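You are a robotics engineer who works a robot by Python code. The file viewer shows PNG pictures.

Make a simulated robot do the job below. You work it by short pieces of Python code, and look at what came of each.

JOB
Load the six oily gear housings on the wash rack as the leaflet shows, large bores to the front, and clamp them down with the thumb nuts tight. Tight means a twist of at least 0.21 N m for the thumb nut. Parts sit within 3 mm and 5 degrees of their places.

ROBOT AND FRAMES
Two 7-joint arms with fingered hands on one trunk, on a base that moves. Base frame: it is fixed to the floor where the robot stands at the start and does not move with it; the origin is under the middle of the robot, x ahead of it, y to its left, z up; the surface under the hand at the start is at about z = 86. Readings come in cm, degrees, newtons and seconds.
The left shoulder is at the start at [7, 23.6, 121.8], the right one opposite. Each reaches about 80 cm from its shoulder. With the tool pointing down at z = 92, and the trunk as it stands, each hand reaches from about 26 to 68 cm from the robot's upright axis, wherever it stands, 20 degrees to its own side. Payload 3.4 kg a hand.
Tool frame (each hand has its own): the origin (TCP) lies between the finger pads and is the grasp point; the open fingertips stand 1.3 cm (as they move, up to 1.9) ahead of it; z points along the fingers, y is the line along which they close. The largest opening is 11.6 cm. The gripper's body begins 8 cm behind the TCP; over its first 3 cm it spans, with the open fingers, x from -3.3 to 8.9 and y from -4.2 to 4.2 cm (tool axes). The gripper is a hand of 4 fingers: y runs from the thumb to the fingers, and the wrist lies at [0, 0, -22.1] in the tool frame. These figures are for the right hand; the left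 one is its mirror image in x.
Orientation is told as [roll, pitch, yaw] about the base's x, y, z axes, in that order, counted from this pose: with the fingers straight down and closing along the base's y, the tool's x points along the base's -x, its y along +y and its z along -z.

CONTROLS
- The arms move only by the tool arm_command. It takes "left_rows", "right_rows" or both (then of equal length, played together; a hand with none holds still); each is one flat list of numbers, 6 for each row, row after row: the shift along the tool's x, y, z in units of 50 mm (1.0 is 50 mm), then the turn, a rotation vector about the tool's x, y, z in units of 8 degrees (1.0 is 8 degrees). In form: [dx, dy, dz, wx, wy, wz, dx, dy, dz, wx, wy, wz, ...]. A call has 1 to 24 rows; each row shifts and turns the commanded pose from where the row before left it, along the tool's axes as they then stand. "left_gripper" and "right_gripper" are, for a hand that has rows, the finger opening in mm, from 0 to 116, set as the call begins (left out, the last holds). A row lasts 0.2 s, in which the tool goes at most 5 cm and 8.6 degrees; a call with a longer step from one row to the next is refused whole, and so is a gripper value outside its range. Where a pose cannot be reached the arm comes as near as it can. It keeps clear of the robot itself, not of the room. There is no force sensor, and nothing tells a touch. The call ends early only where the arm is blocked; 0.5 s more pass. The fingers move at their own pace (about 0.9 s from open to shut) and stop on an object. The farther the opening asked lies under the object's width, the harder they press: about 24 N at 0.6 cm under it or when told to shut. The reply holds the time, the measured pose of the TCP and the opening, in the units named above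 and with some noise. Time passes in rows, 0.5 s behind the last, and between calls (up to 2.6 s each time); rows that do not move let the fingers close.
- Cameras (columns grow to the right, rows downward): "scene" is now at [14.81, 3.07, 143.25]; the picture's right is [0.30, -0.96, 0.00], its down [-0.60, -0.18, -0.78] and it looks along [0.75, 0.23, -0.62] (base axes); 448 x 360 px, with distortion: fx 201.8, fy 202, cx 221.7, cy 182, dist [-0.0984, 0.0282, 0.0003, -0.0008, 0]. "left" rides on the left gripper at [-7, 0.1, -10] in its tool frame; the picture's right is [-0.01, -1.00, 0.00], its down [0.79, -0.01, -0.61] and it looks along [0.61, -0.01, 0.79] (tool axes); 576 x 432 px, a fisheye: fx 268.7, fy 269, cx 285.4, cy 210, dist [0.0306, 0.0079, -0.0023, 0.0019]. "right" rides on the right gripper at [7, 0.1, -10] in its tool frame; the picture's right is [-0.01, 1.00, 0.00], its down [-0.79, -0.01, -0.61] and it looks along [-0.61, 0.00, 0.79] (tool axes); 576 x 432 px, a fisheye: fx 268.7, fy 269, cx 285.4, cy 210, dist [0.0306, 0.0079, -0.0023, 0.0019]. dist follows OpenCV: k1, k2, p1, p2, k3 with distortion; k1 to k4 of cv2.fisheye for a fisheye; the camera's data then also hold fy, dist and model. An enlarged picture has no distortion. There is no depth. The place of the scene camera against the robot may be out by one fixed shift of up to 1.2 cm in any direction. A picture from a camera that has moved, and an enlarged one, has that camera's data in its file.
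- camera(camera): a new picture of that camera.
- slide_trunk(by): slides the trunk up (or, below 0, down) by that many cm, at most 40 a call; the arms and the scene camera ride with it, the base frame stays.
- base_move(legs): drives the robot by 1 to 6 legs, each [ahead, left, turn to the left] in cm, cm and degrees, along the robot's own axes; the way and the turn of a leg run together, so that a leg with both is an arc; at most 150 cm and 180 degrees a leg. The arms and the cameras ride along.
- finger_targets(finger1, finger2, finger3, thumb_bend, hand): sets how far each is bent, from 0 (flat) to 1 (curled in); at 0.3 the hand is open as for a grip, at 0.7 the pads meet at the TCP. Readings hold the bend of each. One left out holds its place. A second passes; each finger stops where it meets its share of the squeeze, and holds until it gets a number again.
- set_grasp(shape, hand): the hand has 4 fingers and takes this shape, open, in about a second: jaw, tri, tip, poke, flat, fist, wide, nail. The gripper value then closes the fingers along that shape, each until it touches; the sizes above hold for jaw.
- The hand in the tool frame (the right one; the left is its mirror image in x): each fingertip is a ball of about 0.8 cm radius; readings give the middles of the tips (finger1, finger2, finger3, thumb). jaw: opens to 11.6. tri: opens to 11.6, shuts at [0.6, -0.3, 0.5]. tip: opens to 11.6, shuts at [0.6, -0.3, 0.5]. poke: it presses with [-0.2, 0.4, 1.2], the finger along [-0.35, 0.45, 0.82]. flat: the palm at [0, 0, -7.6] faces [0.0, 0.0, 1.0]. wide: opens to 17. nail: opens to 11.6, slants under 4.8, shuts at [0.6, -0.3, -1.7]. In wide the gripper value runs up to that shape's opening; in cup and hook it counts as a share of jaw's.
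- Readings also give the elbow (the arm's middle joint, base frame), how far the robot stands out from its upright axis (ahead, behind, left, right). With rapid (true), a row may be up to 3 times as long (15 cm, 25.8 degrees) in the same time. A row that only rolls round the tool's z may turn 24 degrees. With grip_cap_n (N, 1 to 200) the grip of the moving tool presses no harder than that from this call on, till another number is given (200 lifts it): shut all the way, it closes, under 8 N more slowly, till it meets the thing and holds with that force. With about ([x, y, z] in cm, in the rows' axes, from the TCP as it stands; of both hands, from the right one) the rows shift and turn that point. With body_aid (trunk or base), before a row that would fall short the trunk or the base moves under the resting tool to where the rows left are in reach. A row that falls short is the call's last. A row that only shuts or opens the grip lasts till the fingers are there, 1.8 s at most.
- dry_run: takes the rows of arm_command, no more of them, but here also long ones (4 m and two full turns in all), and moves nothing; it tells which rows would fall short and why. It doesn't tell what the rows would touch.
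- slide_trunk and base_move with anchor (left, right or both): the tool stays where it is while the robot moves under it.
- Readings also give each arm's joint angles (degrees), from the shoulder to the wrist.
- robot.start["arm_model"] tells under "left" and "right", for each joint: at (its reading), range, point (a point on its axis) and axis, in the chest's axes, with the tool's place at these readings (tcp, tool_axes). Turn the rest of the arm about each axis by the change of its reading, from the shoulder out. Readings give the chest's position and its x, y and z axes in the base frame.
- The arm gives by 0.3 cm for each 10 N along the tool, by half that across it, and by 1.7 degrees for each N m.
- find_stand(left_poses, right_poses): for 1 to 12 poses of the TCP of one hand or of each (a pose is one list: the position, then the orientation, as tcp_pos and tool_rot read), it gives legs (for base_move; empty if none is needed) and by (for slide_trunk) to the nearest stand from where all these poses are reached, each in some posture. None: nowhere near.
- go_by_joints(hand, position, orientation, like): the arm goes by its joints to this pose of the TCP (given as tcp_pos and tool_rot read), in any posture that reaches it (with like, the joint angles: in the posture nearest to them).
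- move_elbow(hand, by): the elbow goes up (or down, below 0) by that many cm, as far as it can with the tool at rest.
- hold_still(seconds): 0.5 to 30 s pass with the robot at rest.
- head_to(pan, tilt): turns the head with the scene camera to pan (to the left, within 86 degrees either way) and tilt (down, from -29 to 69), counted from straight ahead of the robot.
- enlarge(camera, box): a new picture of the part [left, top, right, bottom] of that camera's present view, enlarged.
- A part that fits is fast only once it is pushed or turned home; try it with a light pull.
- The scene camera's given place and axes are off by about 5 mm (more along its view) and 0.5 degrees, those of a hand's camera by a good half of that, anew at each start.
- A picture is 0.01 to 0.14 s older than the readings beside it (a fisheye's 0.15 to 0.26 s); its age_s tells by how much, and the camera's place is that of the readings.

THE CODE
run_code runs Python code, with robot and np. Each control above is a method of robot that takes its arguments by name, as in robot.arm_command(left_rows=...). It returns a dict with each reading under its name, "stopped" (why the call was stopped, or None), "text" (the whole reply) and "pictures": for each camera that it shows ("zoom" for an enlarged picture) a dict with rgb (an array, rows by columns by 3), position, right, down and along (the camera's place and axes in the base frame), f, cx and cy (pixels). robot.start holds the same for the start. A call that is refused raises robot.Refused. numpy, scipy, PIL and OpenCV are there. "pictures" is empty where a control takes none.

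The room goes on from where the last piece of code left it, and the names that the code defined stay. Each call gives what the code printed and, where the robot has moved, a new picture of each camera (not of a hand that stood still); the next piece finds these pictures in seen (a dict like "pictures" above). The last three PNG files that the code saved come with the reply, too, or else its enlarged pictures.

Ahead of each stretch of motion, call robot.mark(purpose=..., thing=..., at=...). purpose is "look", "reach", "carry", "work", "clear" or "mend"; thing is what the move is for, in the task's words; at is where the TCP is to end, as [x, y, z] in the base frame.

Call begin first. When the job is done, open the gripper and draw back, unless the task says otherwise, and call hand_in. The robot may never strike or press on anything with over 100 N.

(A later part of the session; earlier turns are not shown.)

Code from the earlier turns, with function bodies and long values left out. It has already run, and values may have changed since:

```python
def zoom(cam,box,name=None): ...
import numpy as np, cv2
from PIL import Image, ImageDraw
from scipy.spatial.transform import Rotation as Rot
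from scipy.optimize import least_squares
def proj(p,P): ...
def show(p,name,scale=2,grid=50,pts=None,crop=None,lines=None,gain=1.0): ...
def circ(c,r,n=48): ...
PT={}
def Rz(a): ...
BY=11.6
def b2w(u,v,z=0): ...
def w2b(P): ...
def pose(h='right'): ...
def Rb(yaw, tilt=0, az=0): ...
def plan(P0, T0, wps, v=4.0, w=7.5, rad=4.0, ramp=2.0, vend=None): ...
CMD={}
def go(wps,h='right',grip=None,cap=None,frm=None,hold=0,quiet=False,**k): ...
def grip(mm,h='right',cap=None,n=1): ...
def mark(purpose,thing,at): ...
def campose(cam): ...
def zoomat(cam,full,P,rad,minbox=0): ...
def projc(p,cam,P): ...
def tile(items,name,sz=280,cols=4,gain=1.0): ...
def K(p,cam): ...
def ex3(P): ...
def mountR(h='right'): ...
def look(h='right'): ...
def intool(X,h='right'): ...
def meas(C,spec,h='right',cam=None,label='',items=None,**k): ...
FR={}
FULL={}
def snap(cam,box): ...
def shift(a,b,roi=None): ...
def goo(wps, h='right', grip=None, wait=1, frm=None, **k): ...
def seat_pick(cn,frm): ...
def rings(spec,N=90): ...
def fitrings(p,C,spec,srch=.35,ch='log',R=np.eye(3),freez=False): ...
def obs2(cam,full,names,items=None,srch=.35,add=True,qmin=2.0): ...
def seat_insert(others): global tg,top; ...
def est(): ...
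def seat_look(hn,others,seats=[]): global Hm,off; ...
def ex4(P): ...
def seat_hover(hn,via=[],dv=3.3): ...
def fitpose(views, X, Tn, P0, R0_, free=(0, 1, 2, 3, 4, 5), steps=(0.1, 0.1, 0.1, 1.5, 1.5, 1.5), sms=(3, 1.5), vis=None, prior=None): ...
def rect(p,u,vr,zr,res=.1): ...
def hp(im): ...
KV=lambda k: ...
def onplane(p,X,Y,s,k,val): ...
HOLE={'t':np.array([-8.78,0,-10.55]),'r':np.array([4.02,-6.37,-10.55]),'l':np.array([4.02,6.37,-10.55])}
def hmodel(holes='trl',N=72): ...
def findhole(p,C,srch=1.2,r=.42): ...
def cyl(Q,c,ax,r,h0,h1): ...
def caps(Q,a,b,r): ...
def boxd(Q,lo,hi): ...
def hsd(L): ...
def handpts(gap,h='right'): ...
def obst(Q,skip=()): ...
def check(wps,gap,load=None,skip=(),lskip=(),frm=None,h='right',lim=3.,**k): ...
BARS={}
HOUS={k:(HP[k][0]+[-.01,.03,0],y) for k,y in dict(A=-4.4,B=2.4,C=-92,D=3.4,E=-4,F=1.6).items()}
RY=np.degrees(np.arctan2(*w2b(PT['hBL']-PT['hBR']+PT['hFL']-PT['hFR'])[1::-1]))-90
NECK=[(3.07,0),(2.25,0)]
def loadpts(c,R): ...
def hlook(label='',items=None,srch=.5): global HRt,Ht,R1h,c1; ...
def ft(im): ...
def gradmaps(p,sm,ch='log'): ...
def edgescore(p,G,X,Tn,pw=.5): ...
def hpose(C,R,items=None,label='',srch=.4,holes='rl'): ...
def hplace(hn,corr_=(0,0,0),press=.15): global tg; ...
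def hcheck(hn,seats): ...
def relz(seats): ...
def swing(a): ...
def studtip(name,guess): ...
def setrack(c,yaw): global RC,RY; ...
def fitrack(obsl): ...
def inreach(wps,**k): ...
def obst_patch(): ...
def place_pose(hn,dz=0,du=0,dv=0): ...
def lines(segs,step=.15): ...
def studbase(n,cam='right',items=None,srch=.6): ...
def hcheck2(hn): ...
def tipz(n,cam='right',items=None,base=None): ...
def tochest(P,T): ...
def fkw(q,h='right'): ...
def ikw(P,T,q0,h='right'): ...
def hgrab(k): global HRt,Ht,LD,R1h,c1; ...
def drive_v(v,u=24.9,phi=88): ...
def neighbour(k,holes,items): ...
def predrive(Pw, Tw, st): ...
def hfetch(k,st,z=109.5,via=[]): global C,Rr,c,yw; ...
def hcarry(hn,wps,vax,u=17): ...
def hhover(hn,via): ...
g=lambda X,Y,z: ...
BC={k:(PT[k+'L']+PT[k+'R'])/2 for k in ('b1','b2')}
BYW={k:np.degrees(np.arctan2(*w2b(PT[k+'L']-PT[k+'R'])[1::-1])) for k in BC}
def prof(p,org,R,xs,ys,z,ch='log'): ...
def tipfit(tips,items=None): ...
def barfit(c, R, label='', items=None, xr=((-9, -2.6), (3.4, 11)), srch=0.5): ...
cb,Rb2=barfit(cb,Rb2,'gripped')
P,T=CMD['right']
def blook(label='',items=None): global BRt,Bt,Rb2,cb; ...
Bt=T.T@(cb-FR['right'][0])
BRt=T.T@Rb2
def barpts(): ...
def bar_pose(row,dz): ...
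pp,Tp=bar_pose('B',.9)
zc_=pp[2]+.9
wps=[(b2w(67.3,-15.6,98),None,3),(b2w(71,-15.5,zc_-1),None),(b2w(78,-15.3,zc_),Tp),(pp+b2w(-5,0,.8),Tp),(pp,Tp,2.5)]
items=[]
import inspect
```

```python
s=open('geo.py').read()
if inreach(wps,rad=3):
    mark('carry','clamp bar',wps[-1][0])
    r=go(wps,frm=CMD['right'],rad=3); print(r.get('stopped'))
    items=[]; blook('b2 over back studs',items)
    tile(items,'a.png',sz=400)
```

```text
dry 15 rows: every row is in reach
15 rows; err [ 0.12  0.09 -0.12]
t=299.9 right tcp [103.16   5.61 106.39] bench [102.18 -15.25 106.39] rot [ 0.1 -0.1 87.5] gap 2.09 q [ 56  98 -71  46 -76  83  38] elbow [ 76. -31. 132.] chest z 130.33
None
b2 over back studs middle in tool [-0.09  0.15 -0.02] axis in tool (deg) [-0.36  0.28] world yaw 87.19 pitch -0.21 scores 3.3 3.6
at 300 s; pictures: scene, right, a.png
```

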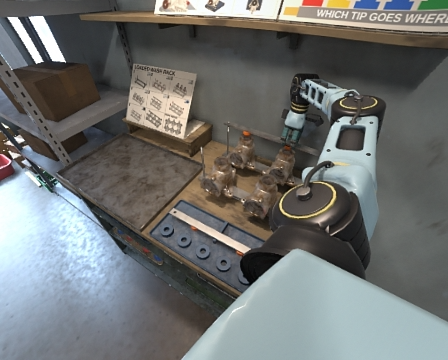

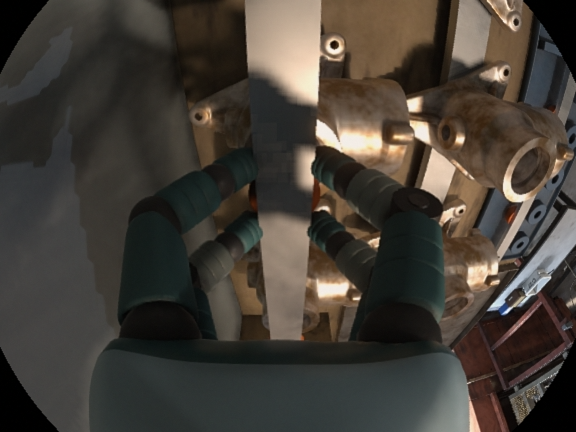

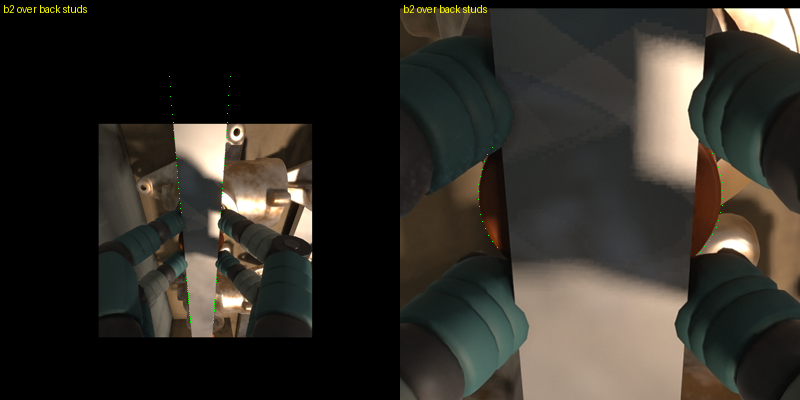

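```python
FULL['scene']=campose('scene')
P,T=FR['right']
def barw(): 
    P,T=FR['right']; return P+T@Bt, T@BRt
c,R=barw(); eL=c+R@[28,0,0]; eR=c-R@[28,0,0]
if w2b(eL)[1]<w2b(eR)[1]: eL,eR=eR,eL
print('ends',w2b(eL),w2b(eR),'studs',w2b(PT['tBL']),w2b(PT['tBR']))
z=zoomat('scene',FULL['scene'],(eL+PT['tBL'])/2,5); zc=K(z,'scene')
im=Image.fromarray(z['rgb']); s=900/im.size[0]; im=im.resize((900,int(im.size[1]*s)),Image.BICUBIC); d=ImageDraw.Draw(im)
for X,col in [(eL,'lime'),(PT['tBL'],'red')]:
    u,v=proj(zc,[X])[0]*s; d.ellipse([u-3,v-3,u+3,v+3],outline=col)
im.save('a.png')
z=zoom('right',[200,240,380,360]); show(z,'b.png',2,gain=1.5)
```

```text
ends [103.55  12.97 106.2 ] [100.8  -42.96 106.41] studs [103.17  12.74 105.03] [100.58 -43.24 105.03]
at 300 s; pictures: a.png, b.png
```

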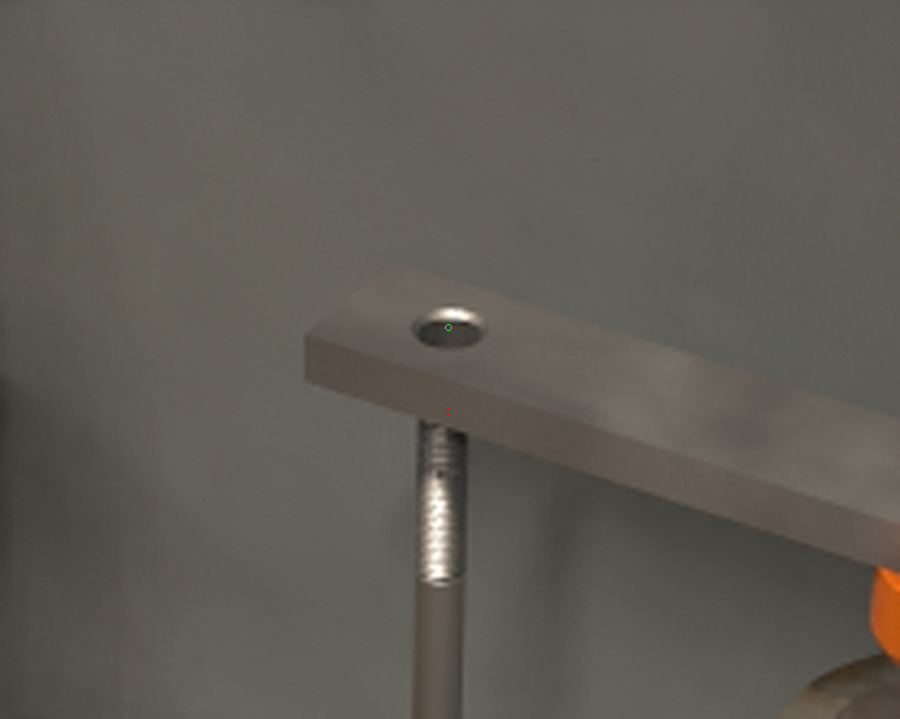

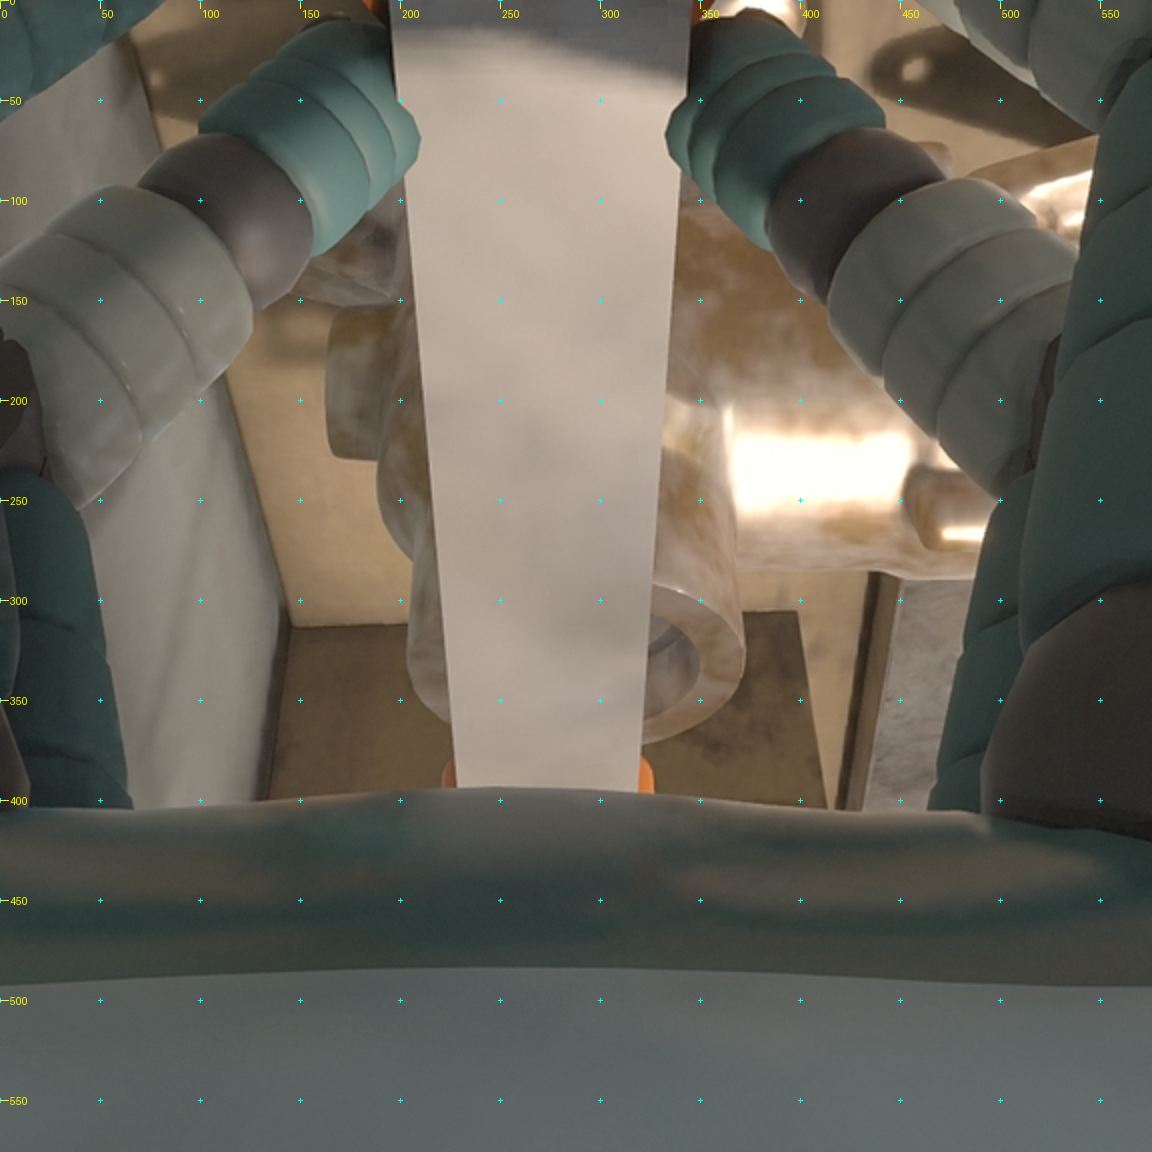

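```python
print(HOLE, NECK, {k:(w2b(v[0]).round(2)) for k,v in HOUS.items()})
items=[]
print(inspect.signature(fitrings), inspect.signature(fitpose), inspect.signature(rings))
Rh=Rz(BY+RY+180)
for k in HOUS:
    for hk in HOLE:
        print(k,hk,projc(FULL['right'],'right',[HOUS[k][0]+Rh@HOLE[hk]])[0].round(0),end='; ')
    print()
for n in ['BL','BR','FL','FR']: print(n,projc(FULL['right'],'right',[PT['s'+n],PT.get('t'+n)]).round(0).tolist())
```

```text
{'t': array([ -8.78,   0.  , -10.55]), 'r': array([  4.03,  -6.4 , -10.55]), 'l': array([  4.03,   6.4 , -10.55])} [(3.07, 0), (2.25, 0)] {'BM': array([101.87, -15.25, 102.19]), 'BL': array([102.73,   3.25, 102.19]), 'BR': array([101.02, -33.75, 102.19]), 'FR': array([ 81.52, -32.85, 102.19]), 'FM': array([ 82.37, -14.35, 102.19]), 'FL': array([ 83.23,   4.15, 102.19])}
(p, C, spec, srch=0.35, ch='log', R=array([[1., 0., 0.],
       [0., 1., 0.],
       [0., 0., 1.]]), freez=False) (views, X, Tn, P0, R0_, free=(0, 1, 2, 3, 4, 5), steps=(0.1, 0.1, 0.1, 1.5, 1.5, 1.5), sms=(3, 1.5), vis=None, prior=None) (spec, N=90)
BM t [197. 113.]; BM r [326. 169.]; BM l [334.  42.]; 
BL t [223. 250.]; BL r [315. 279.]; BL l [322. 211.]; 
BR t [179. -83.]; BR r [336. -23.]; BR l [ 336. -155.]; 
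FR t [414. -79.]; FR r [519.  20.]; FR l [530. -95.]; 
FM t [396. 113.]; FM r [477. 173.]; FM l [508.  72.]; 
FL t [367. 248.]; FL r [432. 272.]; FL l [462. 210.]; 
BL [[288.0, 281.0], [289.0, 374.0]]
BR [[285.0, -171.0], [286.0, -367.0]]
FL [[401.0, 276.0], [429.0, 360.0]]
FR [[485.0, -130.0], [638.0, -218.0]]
at 300 s; pictures: none, as the robot has not moved
```

```python
items=[]; D={}
for k,hk in [('BM','t'),('BM','l'),('FM','l'),('FL','l'),('FR','r')]:
    X=HOUS[k][0]+Rh@HOLE[hk]; z=zoomat('right',FULL['right'],X,2.2); g=fitrings(K(z,'right'),X,[(.42,0)],srch=.6); D[k+hk]=g['C']-X
    print(k,hk,w2b(g['C']-X),round(g['score'],1)); items.append((z,g,k+hk))
for k in ['FM','BL','FL','BM']:
    X=HOUS[k][0]; z=zoomat('right',FULL['right'],X,4.2); g=fitrings(K(z,'right'),X,NECK,srch=.6); D[k]=g['C']-X
    print(k,'neck',w2b(g['C']-X),round(g['score'],1)); items.append((z,g,k))
tile(items,'a.png',sz=330,cols=3,gain=1.3)
```

```text
BM t [-0.1   0.34  0.  ] 2.9
BM l [-0.06  0.3   0.  ] 5.2
FM l [0.31 0.19 0.  ] 4.2
FL l [0.13 0.27 0.  ] 4.5
FR r [0.32 0.31 0.  ] 3.9
FM neck [0.15 0.13 0.  ] 2.8
BL neck [-0.16  0.38  0.  ] 1.2
FL neck [0.05 0.24 0.  ] 1.8
BM neck [-0.18  0.31  0.  ] 0.9
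at 300 s; pictures: a.png
```

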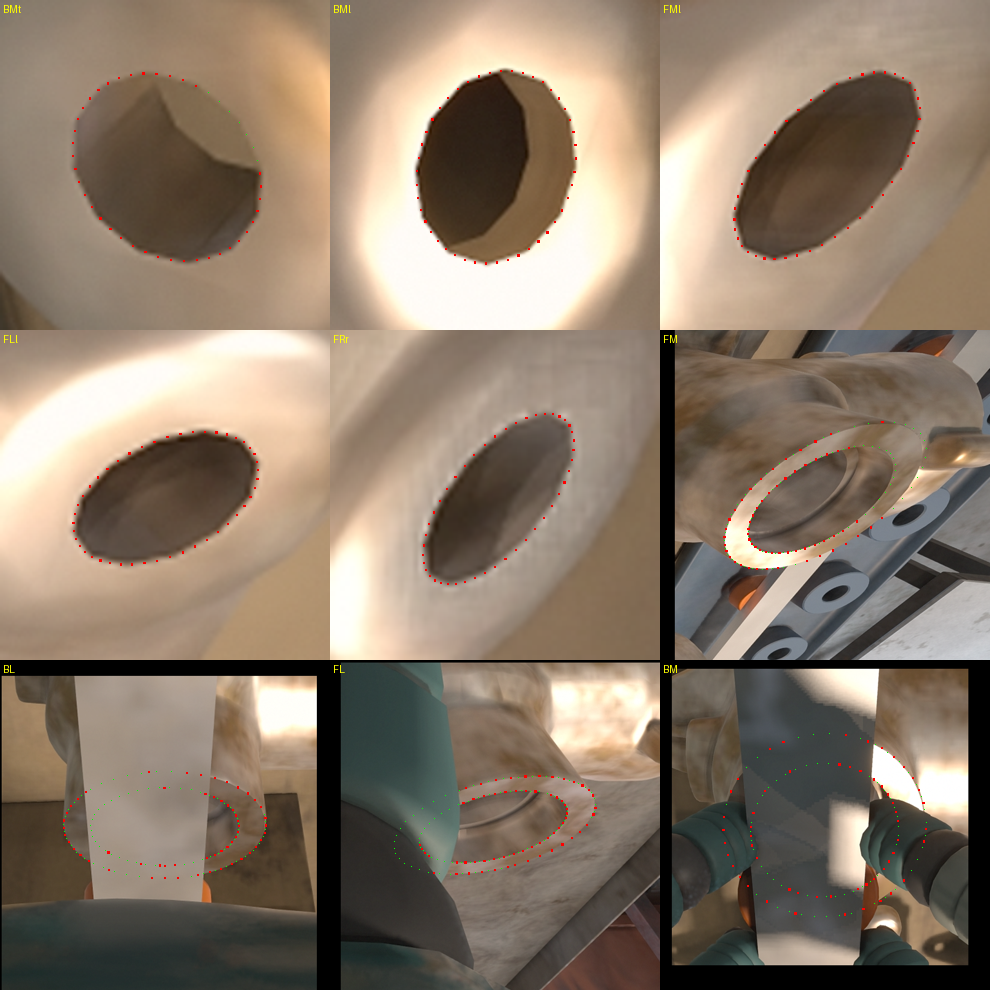

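```python
def pnp(pairs,o,sp=.2,sr=.25):
    # pairs: (map point, seen point at the map's height, sigma cm). Gives the rigid change that takes what this picture tells to the map
    def tf(x,X): return Rot.from_rotvec(np.radians(x[3:])).apply(np.array(X)-o)+o+x[:3]
    def res(x):
        r=[]
        for M,S,sg in pairs:
            oo=o+x[:3]; d=tf(x,S)-oo; d/=np.linalg.norm(d); e=(M-oo); r+=list((e-d*(e@d))/sg)
        return np.r_[r,x[:3]/sp,x[3:]/sr]
    f=least_squares(res,np.zeros(6),loss='soft_l1'); J=f.jac; cov=np.linalg.inv(J.T@J)
    print('shift',w2b(f.x[:3]),'turn',w2b(f.x[3:]),'sd',np.sqrt(np.diag(cov)).round(2)); print('res',np.round([np.linalg.norm(res(f.x)[3*i:3*i+3])*p[2] for i,p in enumerate(pairs)],3))
    return (lambda X:tf(f.x,X)),Rot.from_rotvec(np.radians(f.x[3:])).as_matrix()
def mp(n): return HOUS[n[:2]][0]+(Rh@HOLE[n[2]] if len(n)>2 else 0)
oc=np.array(K(FULL['right'],'right')['position'])
pairs=[(mp(n),mp(n)+d,.06 if len(n)>2 else .05) for n,d in D.items()]
tf,Rc_=pnp(pairs,oc)
c,R=barw()
for nm,e in [('L',eL),('M',c),('R',eR)]:
    tgt=PT['tB'+nm] if nm!='M' else np.r_[PT['hBM'][:2],PT['tBL'][2]]
    print(nm,'hole minus stud (bench)',w2b(tf(e)-tgt))
```

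```text
shift [ 0.21 -0.2   0.1 ] turn [-0.3   0.42 -0.05] sd [0.09 0.07 0.07 0.15 0.17 0.11]
res [0.06 0.06 0.13 0.08 0.07 0.02 0.03 0.14 0.09]
L hole minus stud (bench) [ 0.55 -0.02  1.07]
M hole minus stud (bench) [0.45 0.   1.33]
R hole minus stud (bench) [0.35 0.03 1.59]
at 300 s; pictures: none, as the robot has not moved
```

```python
def endcheck(e,n,cam='scene',items=None,below=(.9,5)):
    # sideways offset (picture's right) of the bar's hole from the stud's axis, in one enlarged picture
    FULL[cam]=campose(cam); tip=PT['t'+n]
    z=zoomat(cam,FULL[cam],(e+tip)/2-[0,0,1.5],5); zc=K(z,cam); d=tip-zc['position']; az=np.arctan2(d[1],d[0]); s=np.array([np.sin(az),-np.cos(az),0]); f_=np.array([np.cos(az),np.sin(az),0])
    g=fitrings(zc,e,[(.58,0)],srch=.7,ch='gray')
    X2,T2=lines([(k*.4*s-[0,0,below[0]],k*.4*s-[0,0,below[1]]) for k in (1,-1)],.08); Gm=gradmaps(zc,1.5); gg=np.arange(-.6,.6,.01)
    sc=[edgescore(zc,Gm,X2+tip+a*s,T2).mean() for a in gg]; a=gg[np.argmax(sc)]
    print(n,'sight az',round(np.degrees(az)-BY,1),'right dir',w2b(s),'stud side %.2f hole side %.2f -> hole right of stud %.2f'%(a,(g['C']-tip)@s,(g['C']-tip)@s-a),'hole along (at assumed z) %.2f'%((g['C']-tip)@f_),'scores',round(max(sc),1),round(g['score'],1))
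    if items is not None: items.append((z,[g,dict(ring=proj(zc,X2+tip+a*s))],n))
    return (g['C']-tip)@s-a,s
items=[]
for i in range(2): o_,s_=endcheck(eL,'BL',items=items)
print('hand camera says',(tf(eL)-PT['tBL'])@s_)
tile(items,'a.png',sz=500)
```

```text
BL sight az 28.5 right dir [ 0.48 -0.88  0.  ] stud side -0.08 hole side -0.02 -> hole right of stud 0.06 hole along (at assumed z) 0.38 scores 1.8 2.0
BL sight az 28.5 right dir [ 0.48 -0.88  0.  ] stud side -0.07 hole side -0.02 -> hole right of stud 0.05 hole along (at assumed z) 0.38 scores 1.8 2.0
hand camera says 0.27894040751636695
at 300 s; pictures: a.png
```

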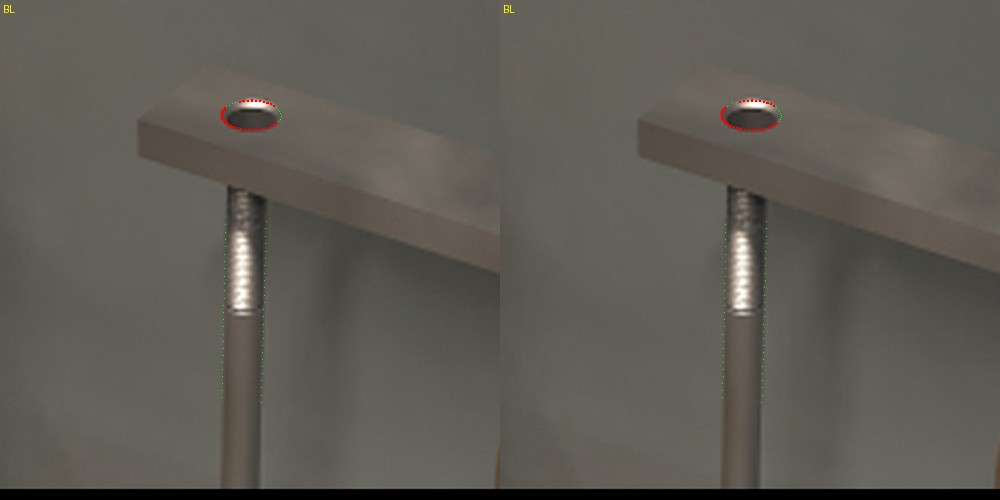

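```python
def nudge(d,dyaw=0,dpitch=0,about=None,**k):
    # a small move from the commanded pose; d in bench axes
    P,T=CMD['right']; Rw=Rz(dyaw)@Rot.from_rotvec(np.radians(dpitch)*b2w(np.cos(np.radians(RY)),np.sin(np.radians(RY)),0)).as_matrix()
    return go([(P+b2w(*d),Rw@T)],frm=CMD['right'],**k)
def barloc(row,names,label=''):
    global D,tf
    items=[]; blook(label); D={}
    for n in names:
        X=mp(n)
        if len(n)>2: z=zoomat('right',FULL['right'],X,2.2); g=fitrings(K(z,'right'),X,[(.42,0)],srch=.6)
        else: z=zoomat('right',FULL['right'],X,4.2); g=fitrings(K(z,'right'),X,NECK,srch=.6)
        D[n]=g['C']-X; items.append((z,g,n)); print(n,w2b(D[n])[:2],round(g['score'],1),end='; ')
    print(); tf,_=pnp([(mp(n),mp(n)+d,.06 if len(n)>2 else .05) for n,d in D.items()],np.array(K(FULL['right'],'right')['position']))
    c,R=barw(); e=[c+R@[28,0,0],c,c-R@[28,0,0]]
    if w2b(e[0])[1]<w2b(e[2])[1]: e=e[::-1]
    out=[]
    for nm,x in zip('LMR',e):
        tgt=PT['t'+row+nm] if nm!='M' else np.r_[PT['h'+row+'M'][:2],PT['tBL'][2]]
        out.append(w2b(tf(x)-tgt)); print(nm,'hole minus stud (bench)',out[-1])
    return e,out,items
mark('carry','clamp bar',CMD['right'][0]+b2w(-.45,-.15,-.05))
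nudge((-.45,-.15,-.05),dyaw=.15)
NB=['BMt','BMl','FMl','FLl','FRr','FM','BL','FL','BM']
e,out,items=barloc('B',NB)
o_,s_=endcheck(e[0],'BL',items=items); print('hand camera says',b2w(*out[0])@s_)
tile(items,'a.png',sz=260,cols=5,gain=1.3)
```

```text
1 rows; err [ 0.27  0.31 -0.05]
t=300.7 right tcp [102.9    5.59 106.41] bench [101.92 -15.22 106.41] rot [ 0.1 -0.1 87.5] gap 2.09 q [ 56 100 -72  48 -76  82  39] elbow [ 76. -32. 132.] chest z 130.33
 middle in tool [-0.11  0.15 -0.02] axis in tool (deg) [-0.36  0.3 ] world yaw 87.20 pitch -0.20 scores 3.3 3.3
BMt [-0.09  0.15] 2.8; BMl [-0.12  0.08] 5.4; FMl [ 0.06 -0.01] 4.4; FLl [-0.07  0.21] 4.6; FRr [0.06 0.05] 4.0; FM [-0.08  0.06] 3.5; BL [-0.14  0.39] 1.2; FL [-0.17  0.35] 1.6; BM [-0.16  0.14] 0.9; 
shift [ 0.16 -0.02 -0.03] turn [-0.24  0.21 -0.03] sd [0.08 0.06 0.06 0.14 0.15 0.11]
res [0.05 0.07 0.12 0.08 0.08 0.01 0.05 0.12 0.06]
L hole minus stud (bench) [ 0.1  -0.08  1.1 ]
M hole minus stud (bench) [ 0.02 -0.05  1.32]
R hole minus stud (bench) [-0.07 -0.03  1.54]
BL sight az 28.5 right dir [ 0.48 -0.88  0.  ] stud side -0.08 hole side -0.13 -> hole right of stud -0.05 hole along (at assumed z) -0.12 scores 2.0 2.0
hand camera says 0.11714653642512396
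at 301 s; pictures: scene, right, a.png
```

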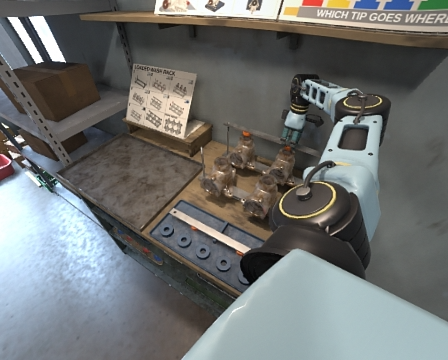

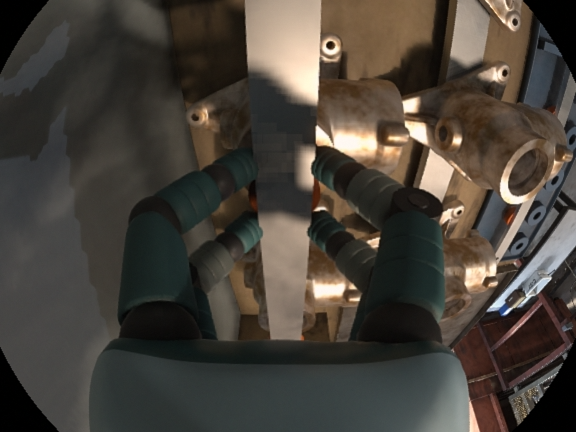

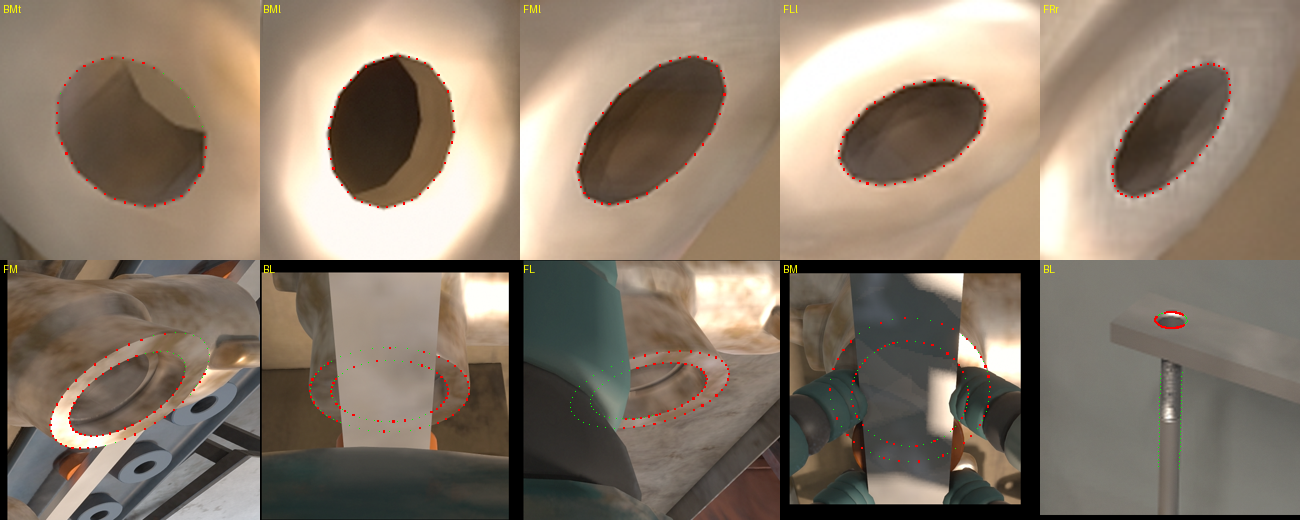

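```python
mark('carry','clamp bar',CMD['right'][0]+b2w(0,0,-1.8))
nudge((0,-.03,-1.8),dyaw=.12,v=.7)
e,out,items=barloc('B',NB)
FULL['scene']=campose('scene'); z=zoomat('scene',FULL['scene'],PT['tBL']+b2w(0,-4,-1.5),8); show(z,'b.png',2,gain=1.3)
```

```text
5 rows; err [ 0.11  0.13 -0.09]
t=302.2 right tcp [102.75   5.38 104.57] bench [101.73 -15.39 104.57] rot [ 0.2  0.3 87.7] gap 2.12 q [ 55  99 -74  48 -73  79  39] elbow [ 76. -31. 132.] chest z 130.34
 middle in tool [-0.12  0.15 -0.01] axis in tool (deg) [-0.3   2.54] world yaw 87.25 pitch -2.83 scores 3.3 3.6
BMt [-0.24  0.09] 2.3; BMl [-0.12  0.09] 5.0; FMl [ 0.34 -0.01] 4.1; FLl [ 0.22 -0.07] 4.3; FRr [0.32 0.13] 3.8; FM [ 0.26 -0.13] 2.3; BL [-0.26 -0.15] 1.0; FL [ 0.32 -0.31] 1.5; BM [0.4  0.47] 1.0; 
shift [ 0.03 -0.12  0.17] turn [-0.02  0.14 -0.11] sd [0.1  0.08 0.07 0.14 0.17 0.12]
res [0.18 0.17 0.09 0.05 0.04 0.09 0.19 0.09 0.56]
L hole minus stud (bench) [-0.16 -0.12 -1.85]
M hole minus stud (bench) [-0.26 -0.06 -0.45]
R hole minus stud (bench) [-0.35  0.    0.94]
at 302 s; pictures: scene, right, b.png
```

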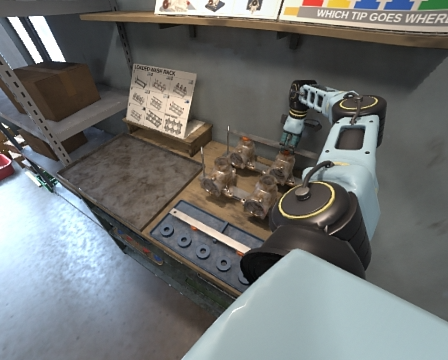

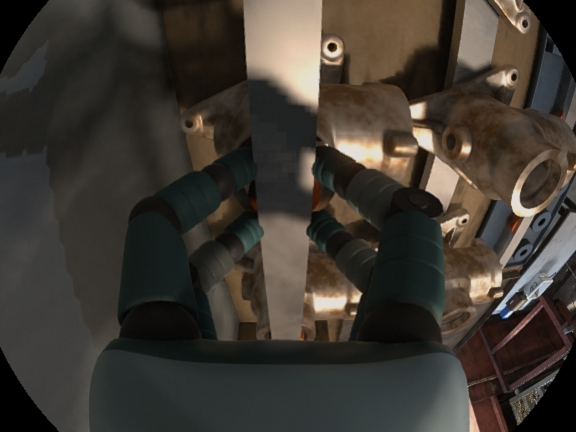

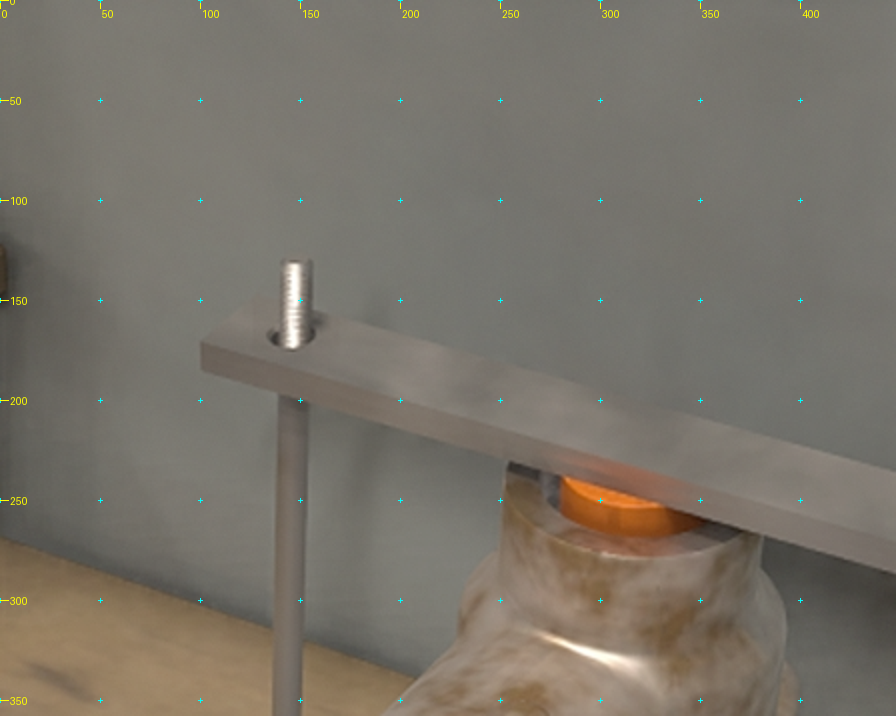

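```python
def barloc(row,names,label='',iters=2,relook=True):
    global D,tf
    if relook: blook(label)
    oc=np.array(K(FULL['right'],'right')['position']); inv=lambda X:X
    for it in range(iters):
        items=[]; D={}
        for n in names:
            X=inv(mp(n)); sr=.6 if it==0 else .3
            if len(n)>2: z=zoomat('right',FULL['right'],X,2.2); g=fitrings(K(z,'right'),X,[(.42,0)],srch=sr)
            else: z=zoomat('right',FULL['right'],X,4.2); g=fitrings(K(z,'right'),X,NECK,srch=sr)
            D[n]=g['C']-mp(n); items.append((z,g,n))
            if it==iters-1: print(n,w2b(g['C']-X)[:2],round(g['score'],1),end='; ')
        tf,Rc_=pnp([(mp(n),mp(n)+d,.06 if len(n)>2 else .05) for n,d in D.items()],oc); t0=tf(oc)
        inv=lambda X,Rc_=Rc_,t0=t0:Rc_.T@(X-t0)+oc
    c,R=barw(); e=[c+R@[28,0,0],c,c-R@[28,0,0]]
    if w2b(e[0])[1]<w2b(e[2])[1]: e=e[::-1]
    out=[]
    for nm,x in zip('LMR',e):
        tgt=PT['t'+row+nm] if nm!='M' else np.r_[PT['h'+row+'M'][:2],PT['tBL'][2]]
        out.append(w2b(tf(x)-tgt)); print(nm,'hole minus stud (bench)',out[-1])
    return e,out,items
e,out,items=barloc('B',['BMt','BMl','FMl','FLl','FRr','FM','BL','FL'])
o_,s_=endcheck(e[0],'BL',items=items,below=(3.5,7))
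tile(items,'a.png',sz=330,cols=3,gain=1.3)
z=zoom('right',[150,0,440,345]); show(z,'b.png',2,gain=1.4)
```

```text
middle in tool [-0.12  0.15 -0.01] axis in tool (deg) [-0.31  2.55] world yaw 87.25 pitch -2.84 scores 3.3 3.6
shift [ 0.19 -0.04  0.23] turn [-0.19  0.26 -0.03] sd [0.1  0.07 0.07 0.15 0.18 0.11]
res [0.08 0.08 0.1  0.09 0.05 0.03 0.1  0.17]
BMt [-0.08  0.02] 2.4; BMl [-0.07 -0.01] 5.4; FMl [ 0.08 -0.08] 4.4; FLl [0.06 0.06] 4.5; FRr [ 0.05 -0.03] 4.0; FM [0.02 0.02] 3.4; BL [-0.08  0.  ] 1.1; FL [0.1  0.09] 1.8; shift [ 0.15 -0.07  0.26] turn [-0.16  0.19 -0.04] sd [0.1  0.07 0.07 0.14 0.17 0.11]
res [0.08 0.09 0.11 0.07 0.05 0.   0.1  0.1 ]
L hole minus stud (bench) [-0.1  -0.09 -1.86]
M hole minus stud (bench) [-0.16 -0.03 -0.39]
R hole minus stud (bench) [-0.22  0.03  1.08]
BL sight az 28.5 right dir [ 0.48 -0.88  0.  ] stud side -0.06 hole side -0.18 -> hole right of stud -0.12 hole along (at assumed z) 0.08 scores 2.0 1.6
at 302 s; pictures: a.png, b.png
```

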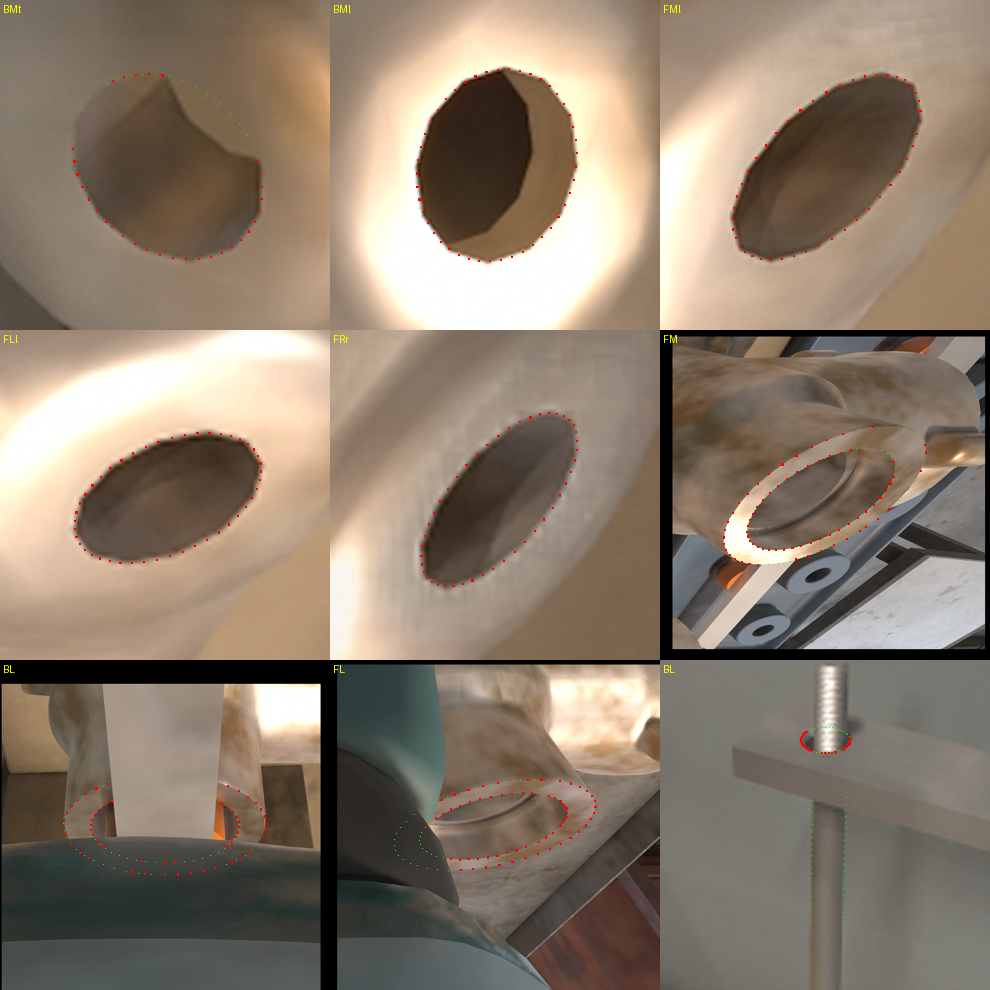

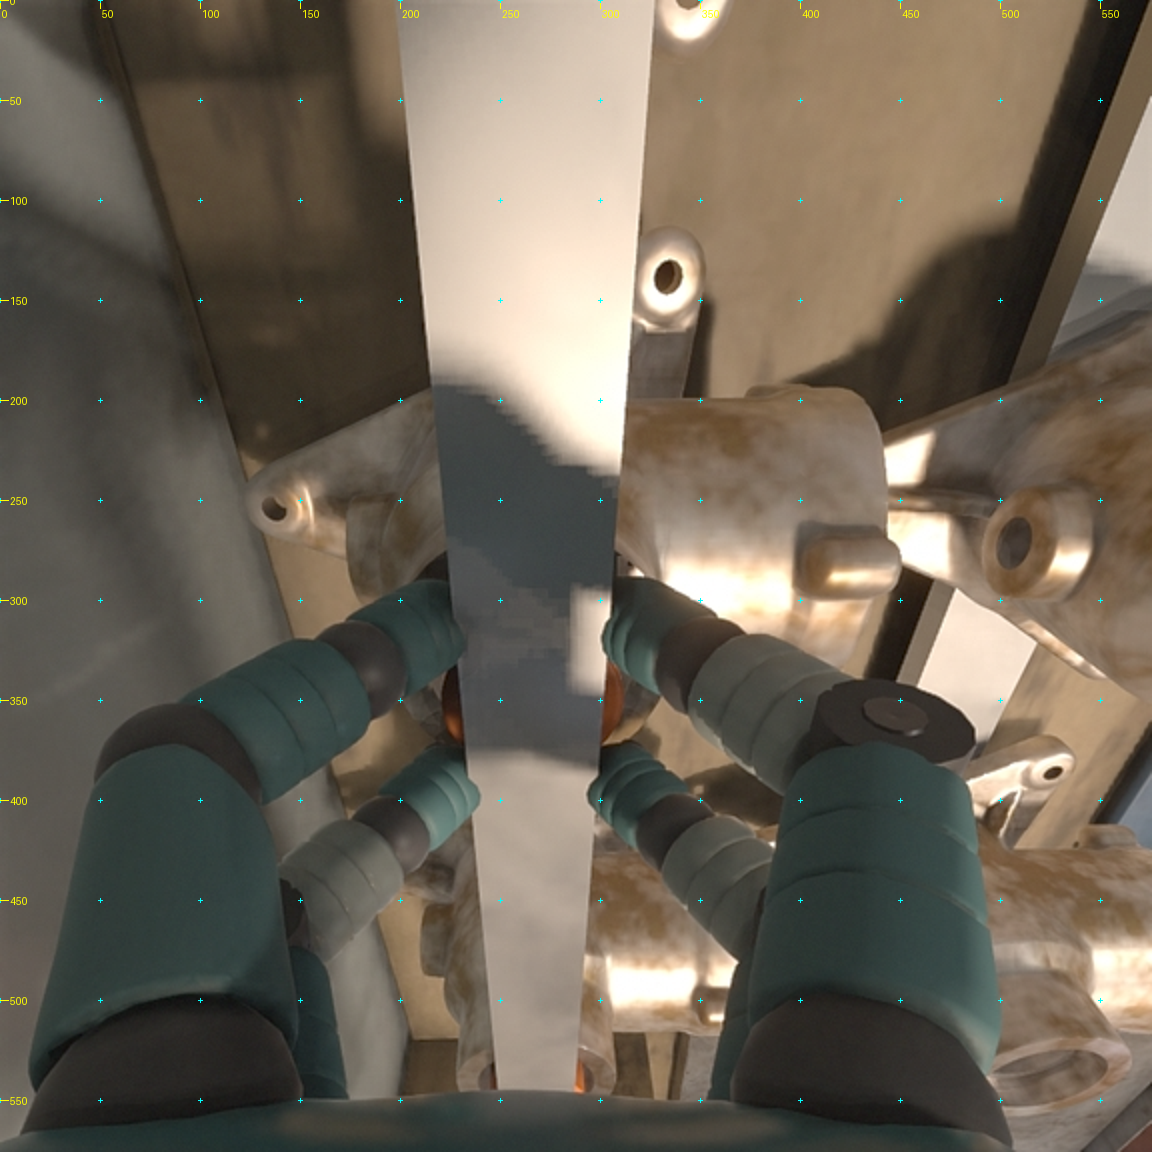

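```python
P,T=CMD['right']; ax=b2w(np.cos(np.radians(RY)),np.sin(np.radians(RY)),0)
def Rp(a): return Rot.from_rotvec(np.radians(a)*ax).as_matrix()
w=[(P+b2w(.2,-.1,0),Rz(.4)@T),(P+b2w(.2,-.1,-.6),Rp(1.3)@Rz(.4)@T)]
mark('mend','clamp bar',w[-1][0])
go(w,frm=CMD['right'],v=.3,rad=0)
e,out,items=barloc('B',['BMt','BMl','FMl','FLl','FRr','FM'])
FULL['scene']=campose('scene'); z=zoomat('scene',FULL['scene'],PT['tBL']+b2w(0,-14,-1.5),20); show(z,'b.png',2.5,gain=1.3)
```

```text
5 rows; err [ 0.12  0.05 -0.22]
t=303.4 right tcp [102.97   5.25 103.84] bench [101.92 -15.56 103.84] rot [ 0.1 -1.3 88. ] gap 2.13 q [ 55  99 -76  47 -70  77  37] elbow [ 76. -31. 132.] chest z 130.36
 middle in tool [-0.11  0.15  0.  ] axis in tool (deg) [-0.4   0.54] world yaw 87.54 pitch 0.72 scores 3.2 3.9
shift [ 0.03 -0.14  0.12] turn [-0.4   0.19 -0.04] sd [0.09 0.09 0.07 0.2  0.18 0.11]
res [0.04 0.04 0.08 0.08 0.03 0.03]
BMt [-0.04  0.03] 2.5; BMl [-0.04 -0.01] 5.4; FMl [ 0.07 -0.06] 4.4; FLl [0.03 0.08] 4.4; FRr [0.04 0.  ] 3.9; FM [-0.02  0.03] 3.5; shift [ 0.02 -0.15  0.13] turn [-0.37  0.17 -0.04] sd [0.09 0.09 0.07 0.2  0.18 0.11]
res [0.04 0.05 0.08 0.08 0.03 0.02]
L hole minus stud (bench) [-0.07 -0.14 -0.85]
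M hole minus stud (bench) [ 0.01 -0.12 -1.02]
R hole minus stud (bench) [ 0.09 -0.1  -1.19]
at 303 s; pictures: scene, right, b.png
```

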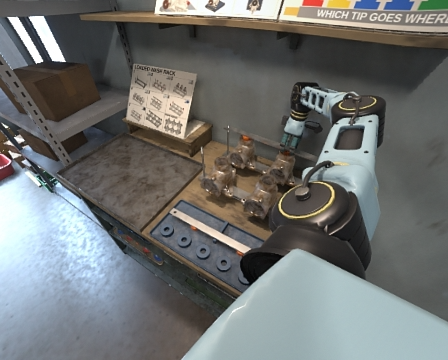

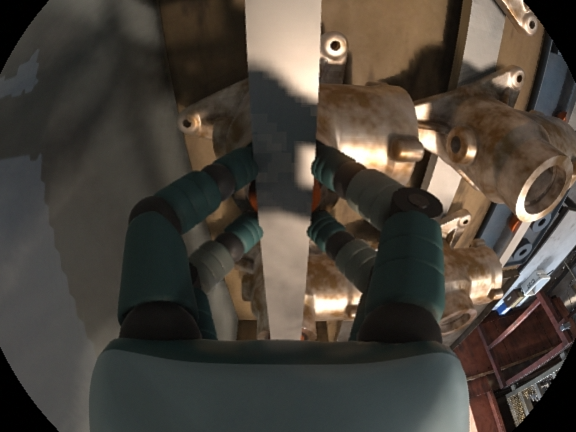

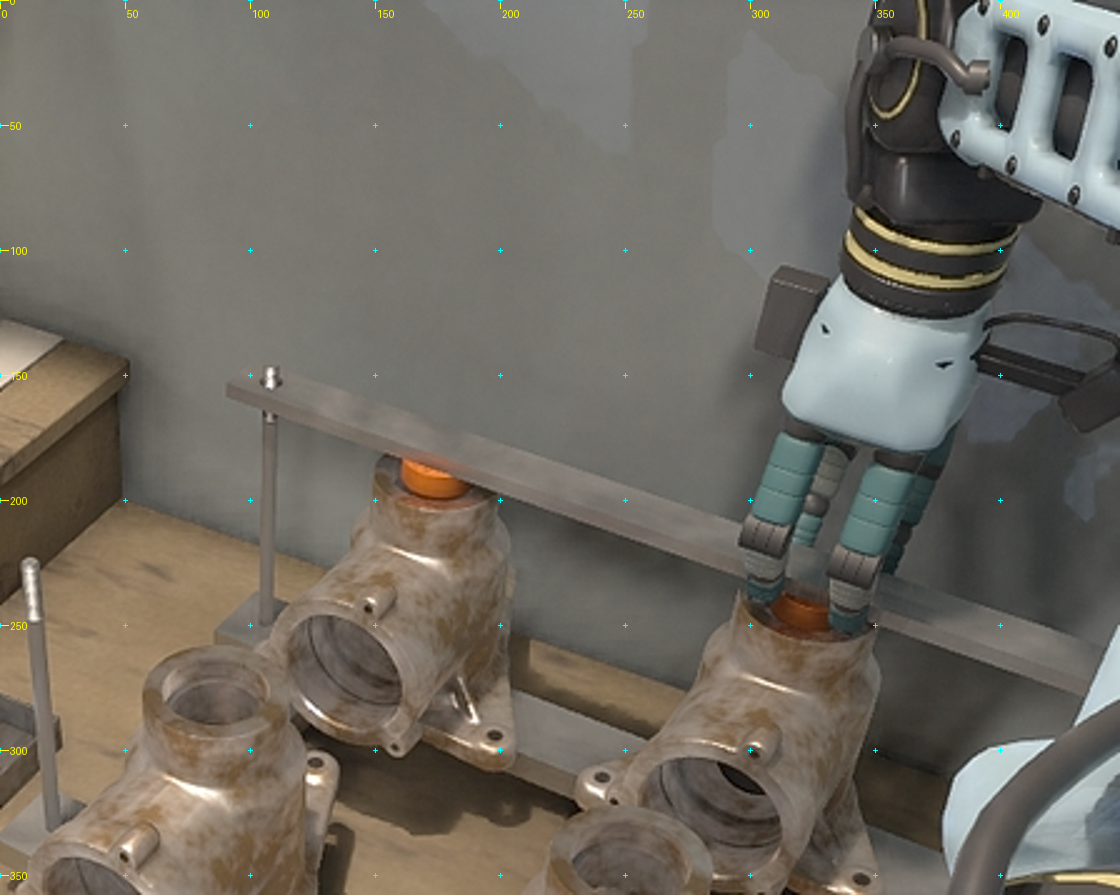

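```python
print(BC,BYW, BARS)
P,T=CMD['right']
Pd=P+b2w(-.03,.05,-.4); Td=Rp(-1.0)@T
B1=b2w(62.07,-15.46,89.29)
T1=Rb(89.7)
hov=B1+[0,0,6]
wps=[(Pd+[0,0,3.2],None,2),(b2w(74,-15.5,106.5),T1,5),(b2w(63,-15.46,101),T1,3),(hov,T1)]
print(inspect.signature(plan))
print(check(wps,45,frm=(Pd,Td)))
print(inreach([(Pd,Td)]+wps+[(B1+[0,0,.1],T1)],rad=3))
FULL['scene']=campose('scene'); z=zoomat('scene',FULL['scene'],b2w(62,0,89),17); show(z,'b.png',2,gain=1.2)
```

```text
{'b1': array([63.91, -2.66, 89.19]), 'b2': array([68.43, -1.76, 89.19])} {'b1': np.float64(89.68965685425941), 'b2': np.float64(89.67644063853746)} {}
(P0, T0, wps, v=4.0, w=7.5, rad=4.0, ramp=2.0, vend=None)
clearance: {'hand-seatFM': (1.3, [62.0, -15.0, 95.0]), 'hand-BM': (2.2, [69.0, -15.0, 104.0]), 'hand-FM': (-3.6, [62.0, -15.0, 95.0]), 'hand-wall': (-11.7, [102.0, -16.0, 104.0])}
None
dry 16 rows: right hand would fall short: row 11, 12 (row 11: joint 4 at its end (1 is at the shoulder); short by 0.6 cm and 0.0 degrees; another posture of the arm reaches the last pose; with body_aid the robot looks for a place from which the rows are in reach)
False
at 303 s; pictures: scene, b.png
```

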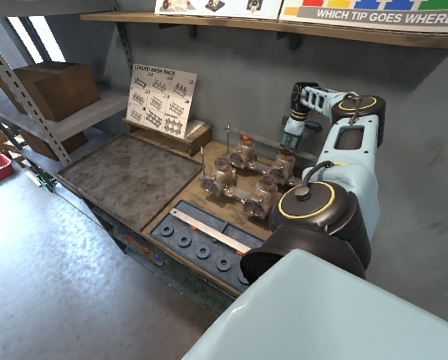

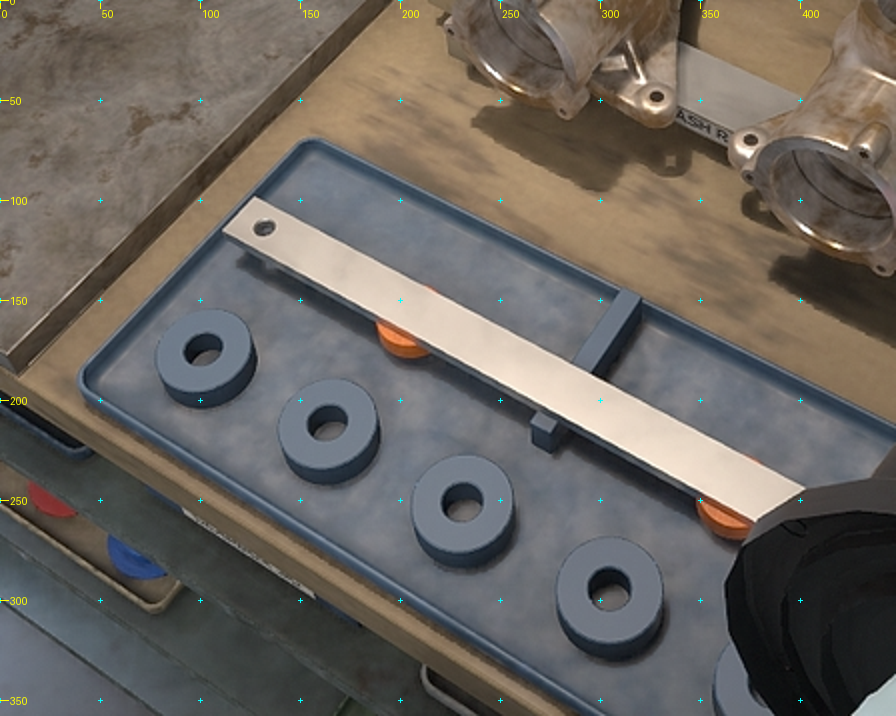

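```python
hov=B1+[0,0,4.5]
wps=[(Pd+[0,0,3.0],None,2),(b2w(75,-15.2,105.8),T1,5),(b2w(67,-14.5,99.5),T1,3),(hov+[0,0,1.2],T1,1.5),(hov,T1)]
check(wps,4.5,frm=(Pd,Td))
print(inreach([(Pd,Td)]+wps+[(B1+[0,0,.1],T1)],rad=3))
```

```text
clearance: {'hand-BM': (0.4, [102.0, -16.0, 104.0]), 'hand-FM': (0.3, [70.0, -15.0, 102.0])}
dry 18 rows: every row is in reach
True
at 303 s; pictures: scene
```

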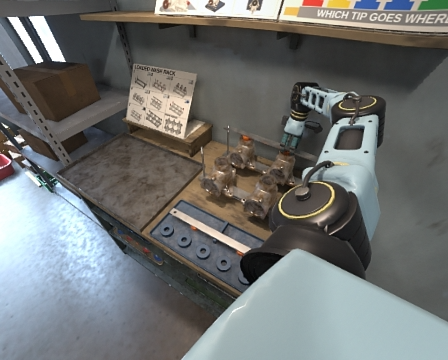

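```python
for a,b in [((72,-13.5,105.8),(65,-13,100.5)),((71,-14,105.6),(65,-13.5,100)),((72,-14,105.6),(65.5,-14,100.5))]:
    wps=[(Pd+[0,0,3.0],None,2),(b2w(*a),T1,5),(b2w(*b),T1,3),(hov+[0,0,1.2],T1,1.5),(hov,T1)]
    check(wps,4.5,frm=(Pd,Td))
    print(inreach([(Pd,Td)]+wps+[(B1+[0,0,.1],T1)],rad=3))
```

```text
clearance: {'hand-BM': (0.4, [102.0, -16.0, 104.0]), 'hand-FM': (2.2, [69.0, -13.0, 104.0])}
dry 19 rows: every row is in reach
True
clearance: {'hand-BM': (0.4, [102.0, -16.0, 104.0]), 'hand-FM': (2.3, [77.0, -14.0, 106.0])}
dry 18 rows: every row is in reach
True
clearance: {'hand-BM': (0.4, [102.0, -16.0, 104.0]), 'hand-FM': (2.1, [69.0, -14.0, 103.0])}
dry 18 rows: every row is in reach
True
at 303 s; pictures: scene
```

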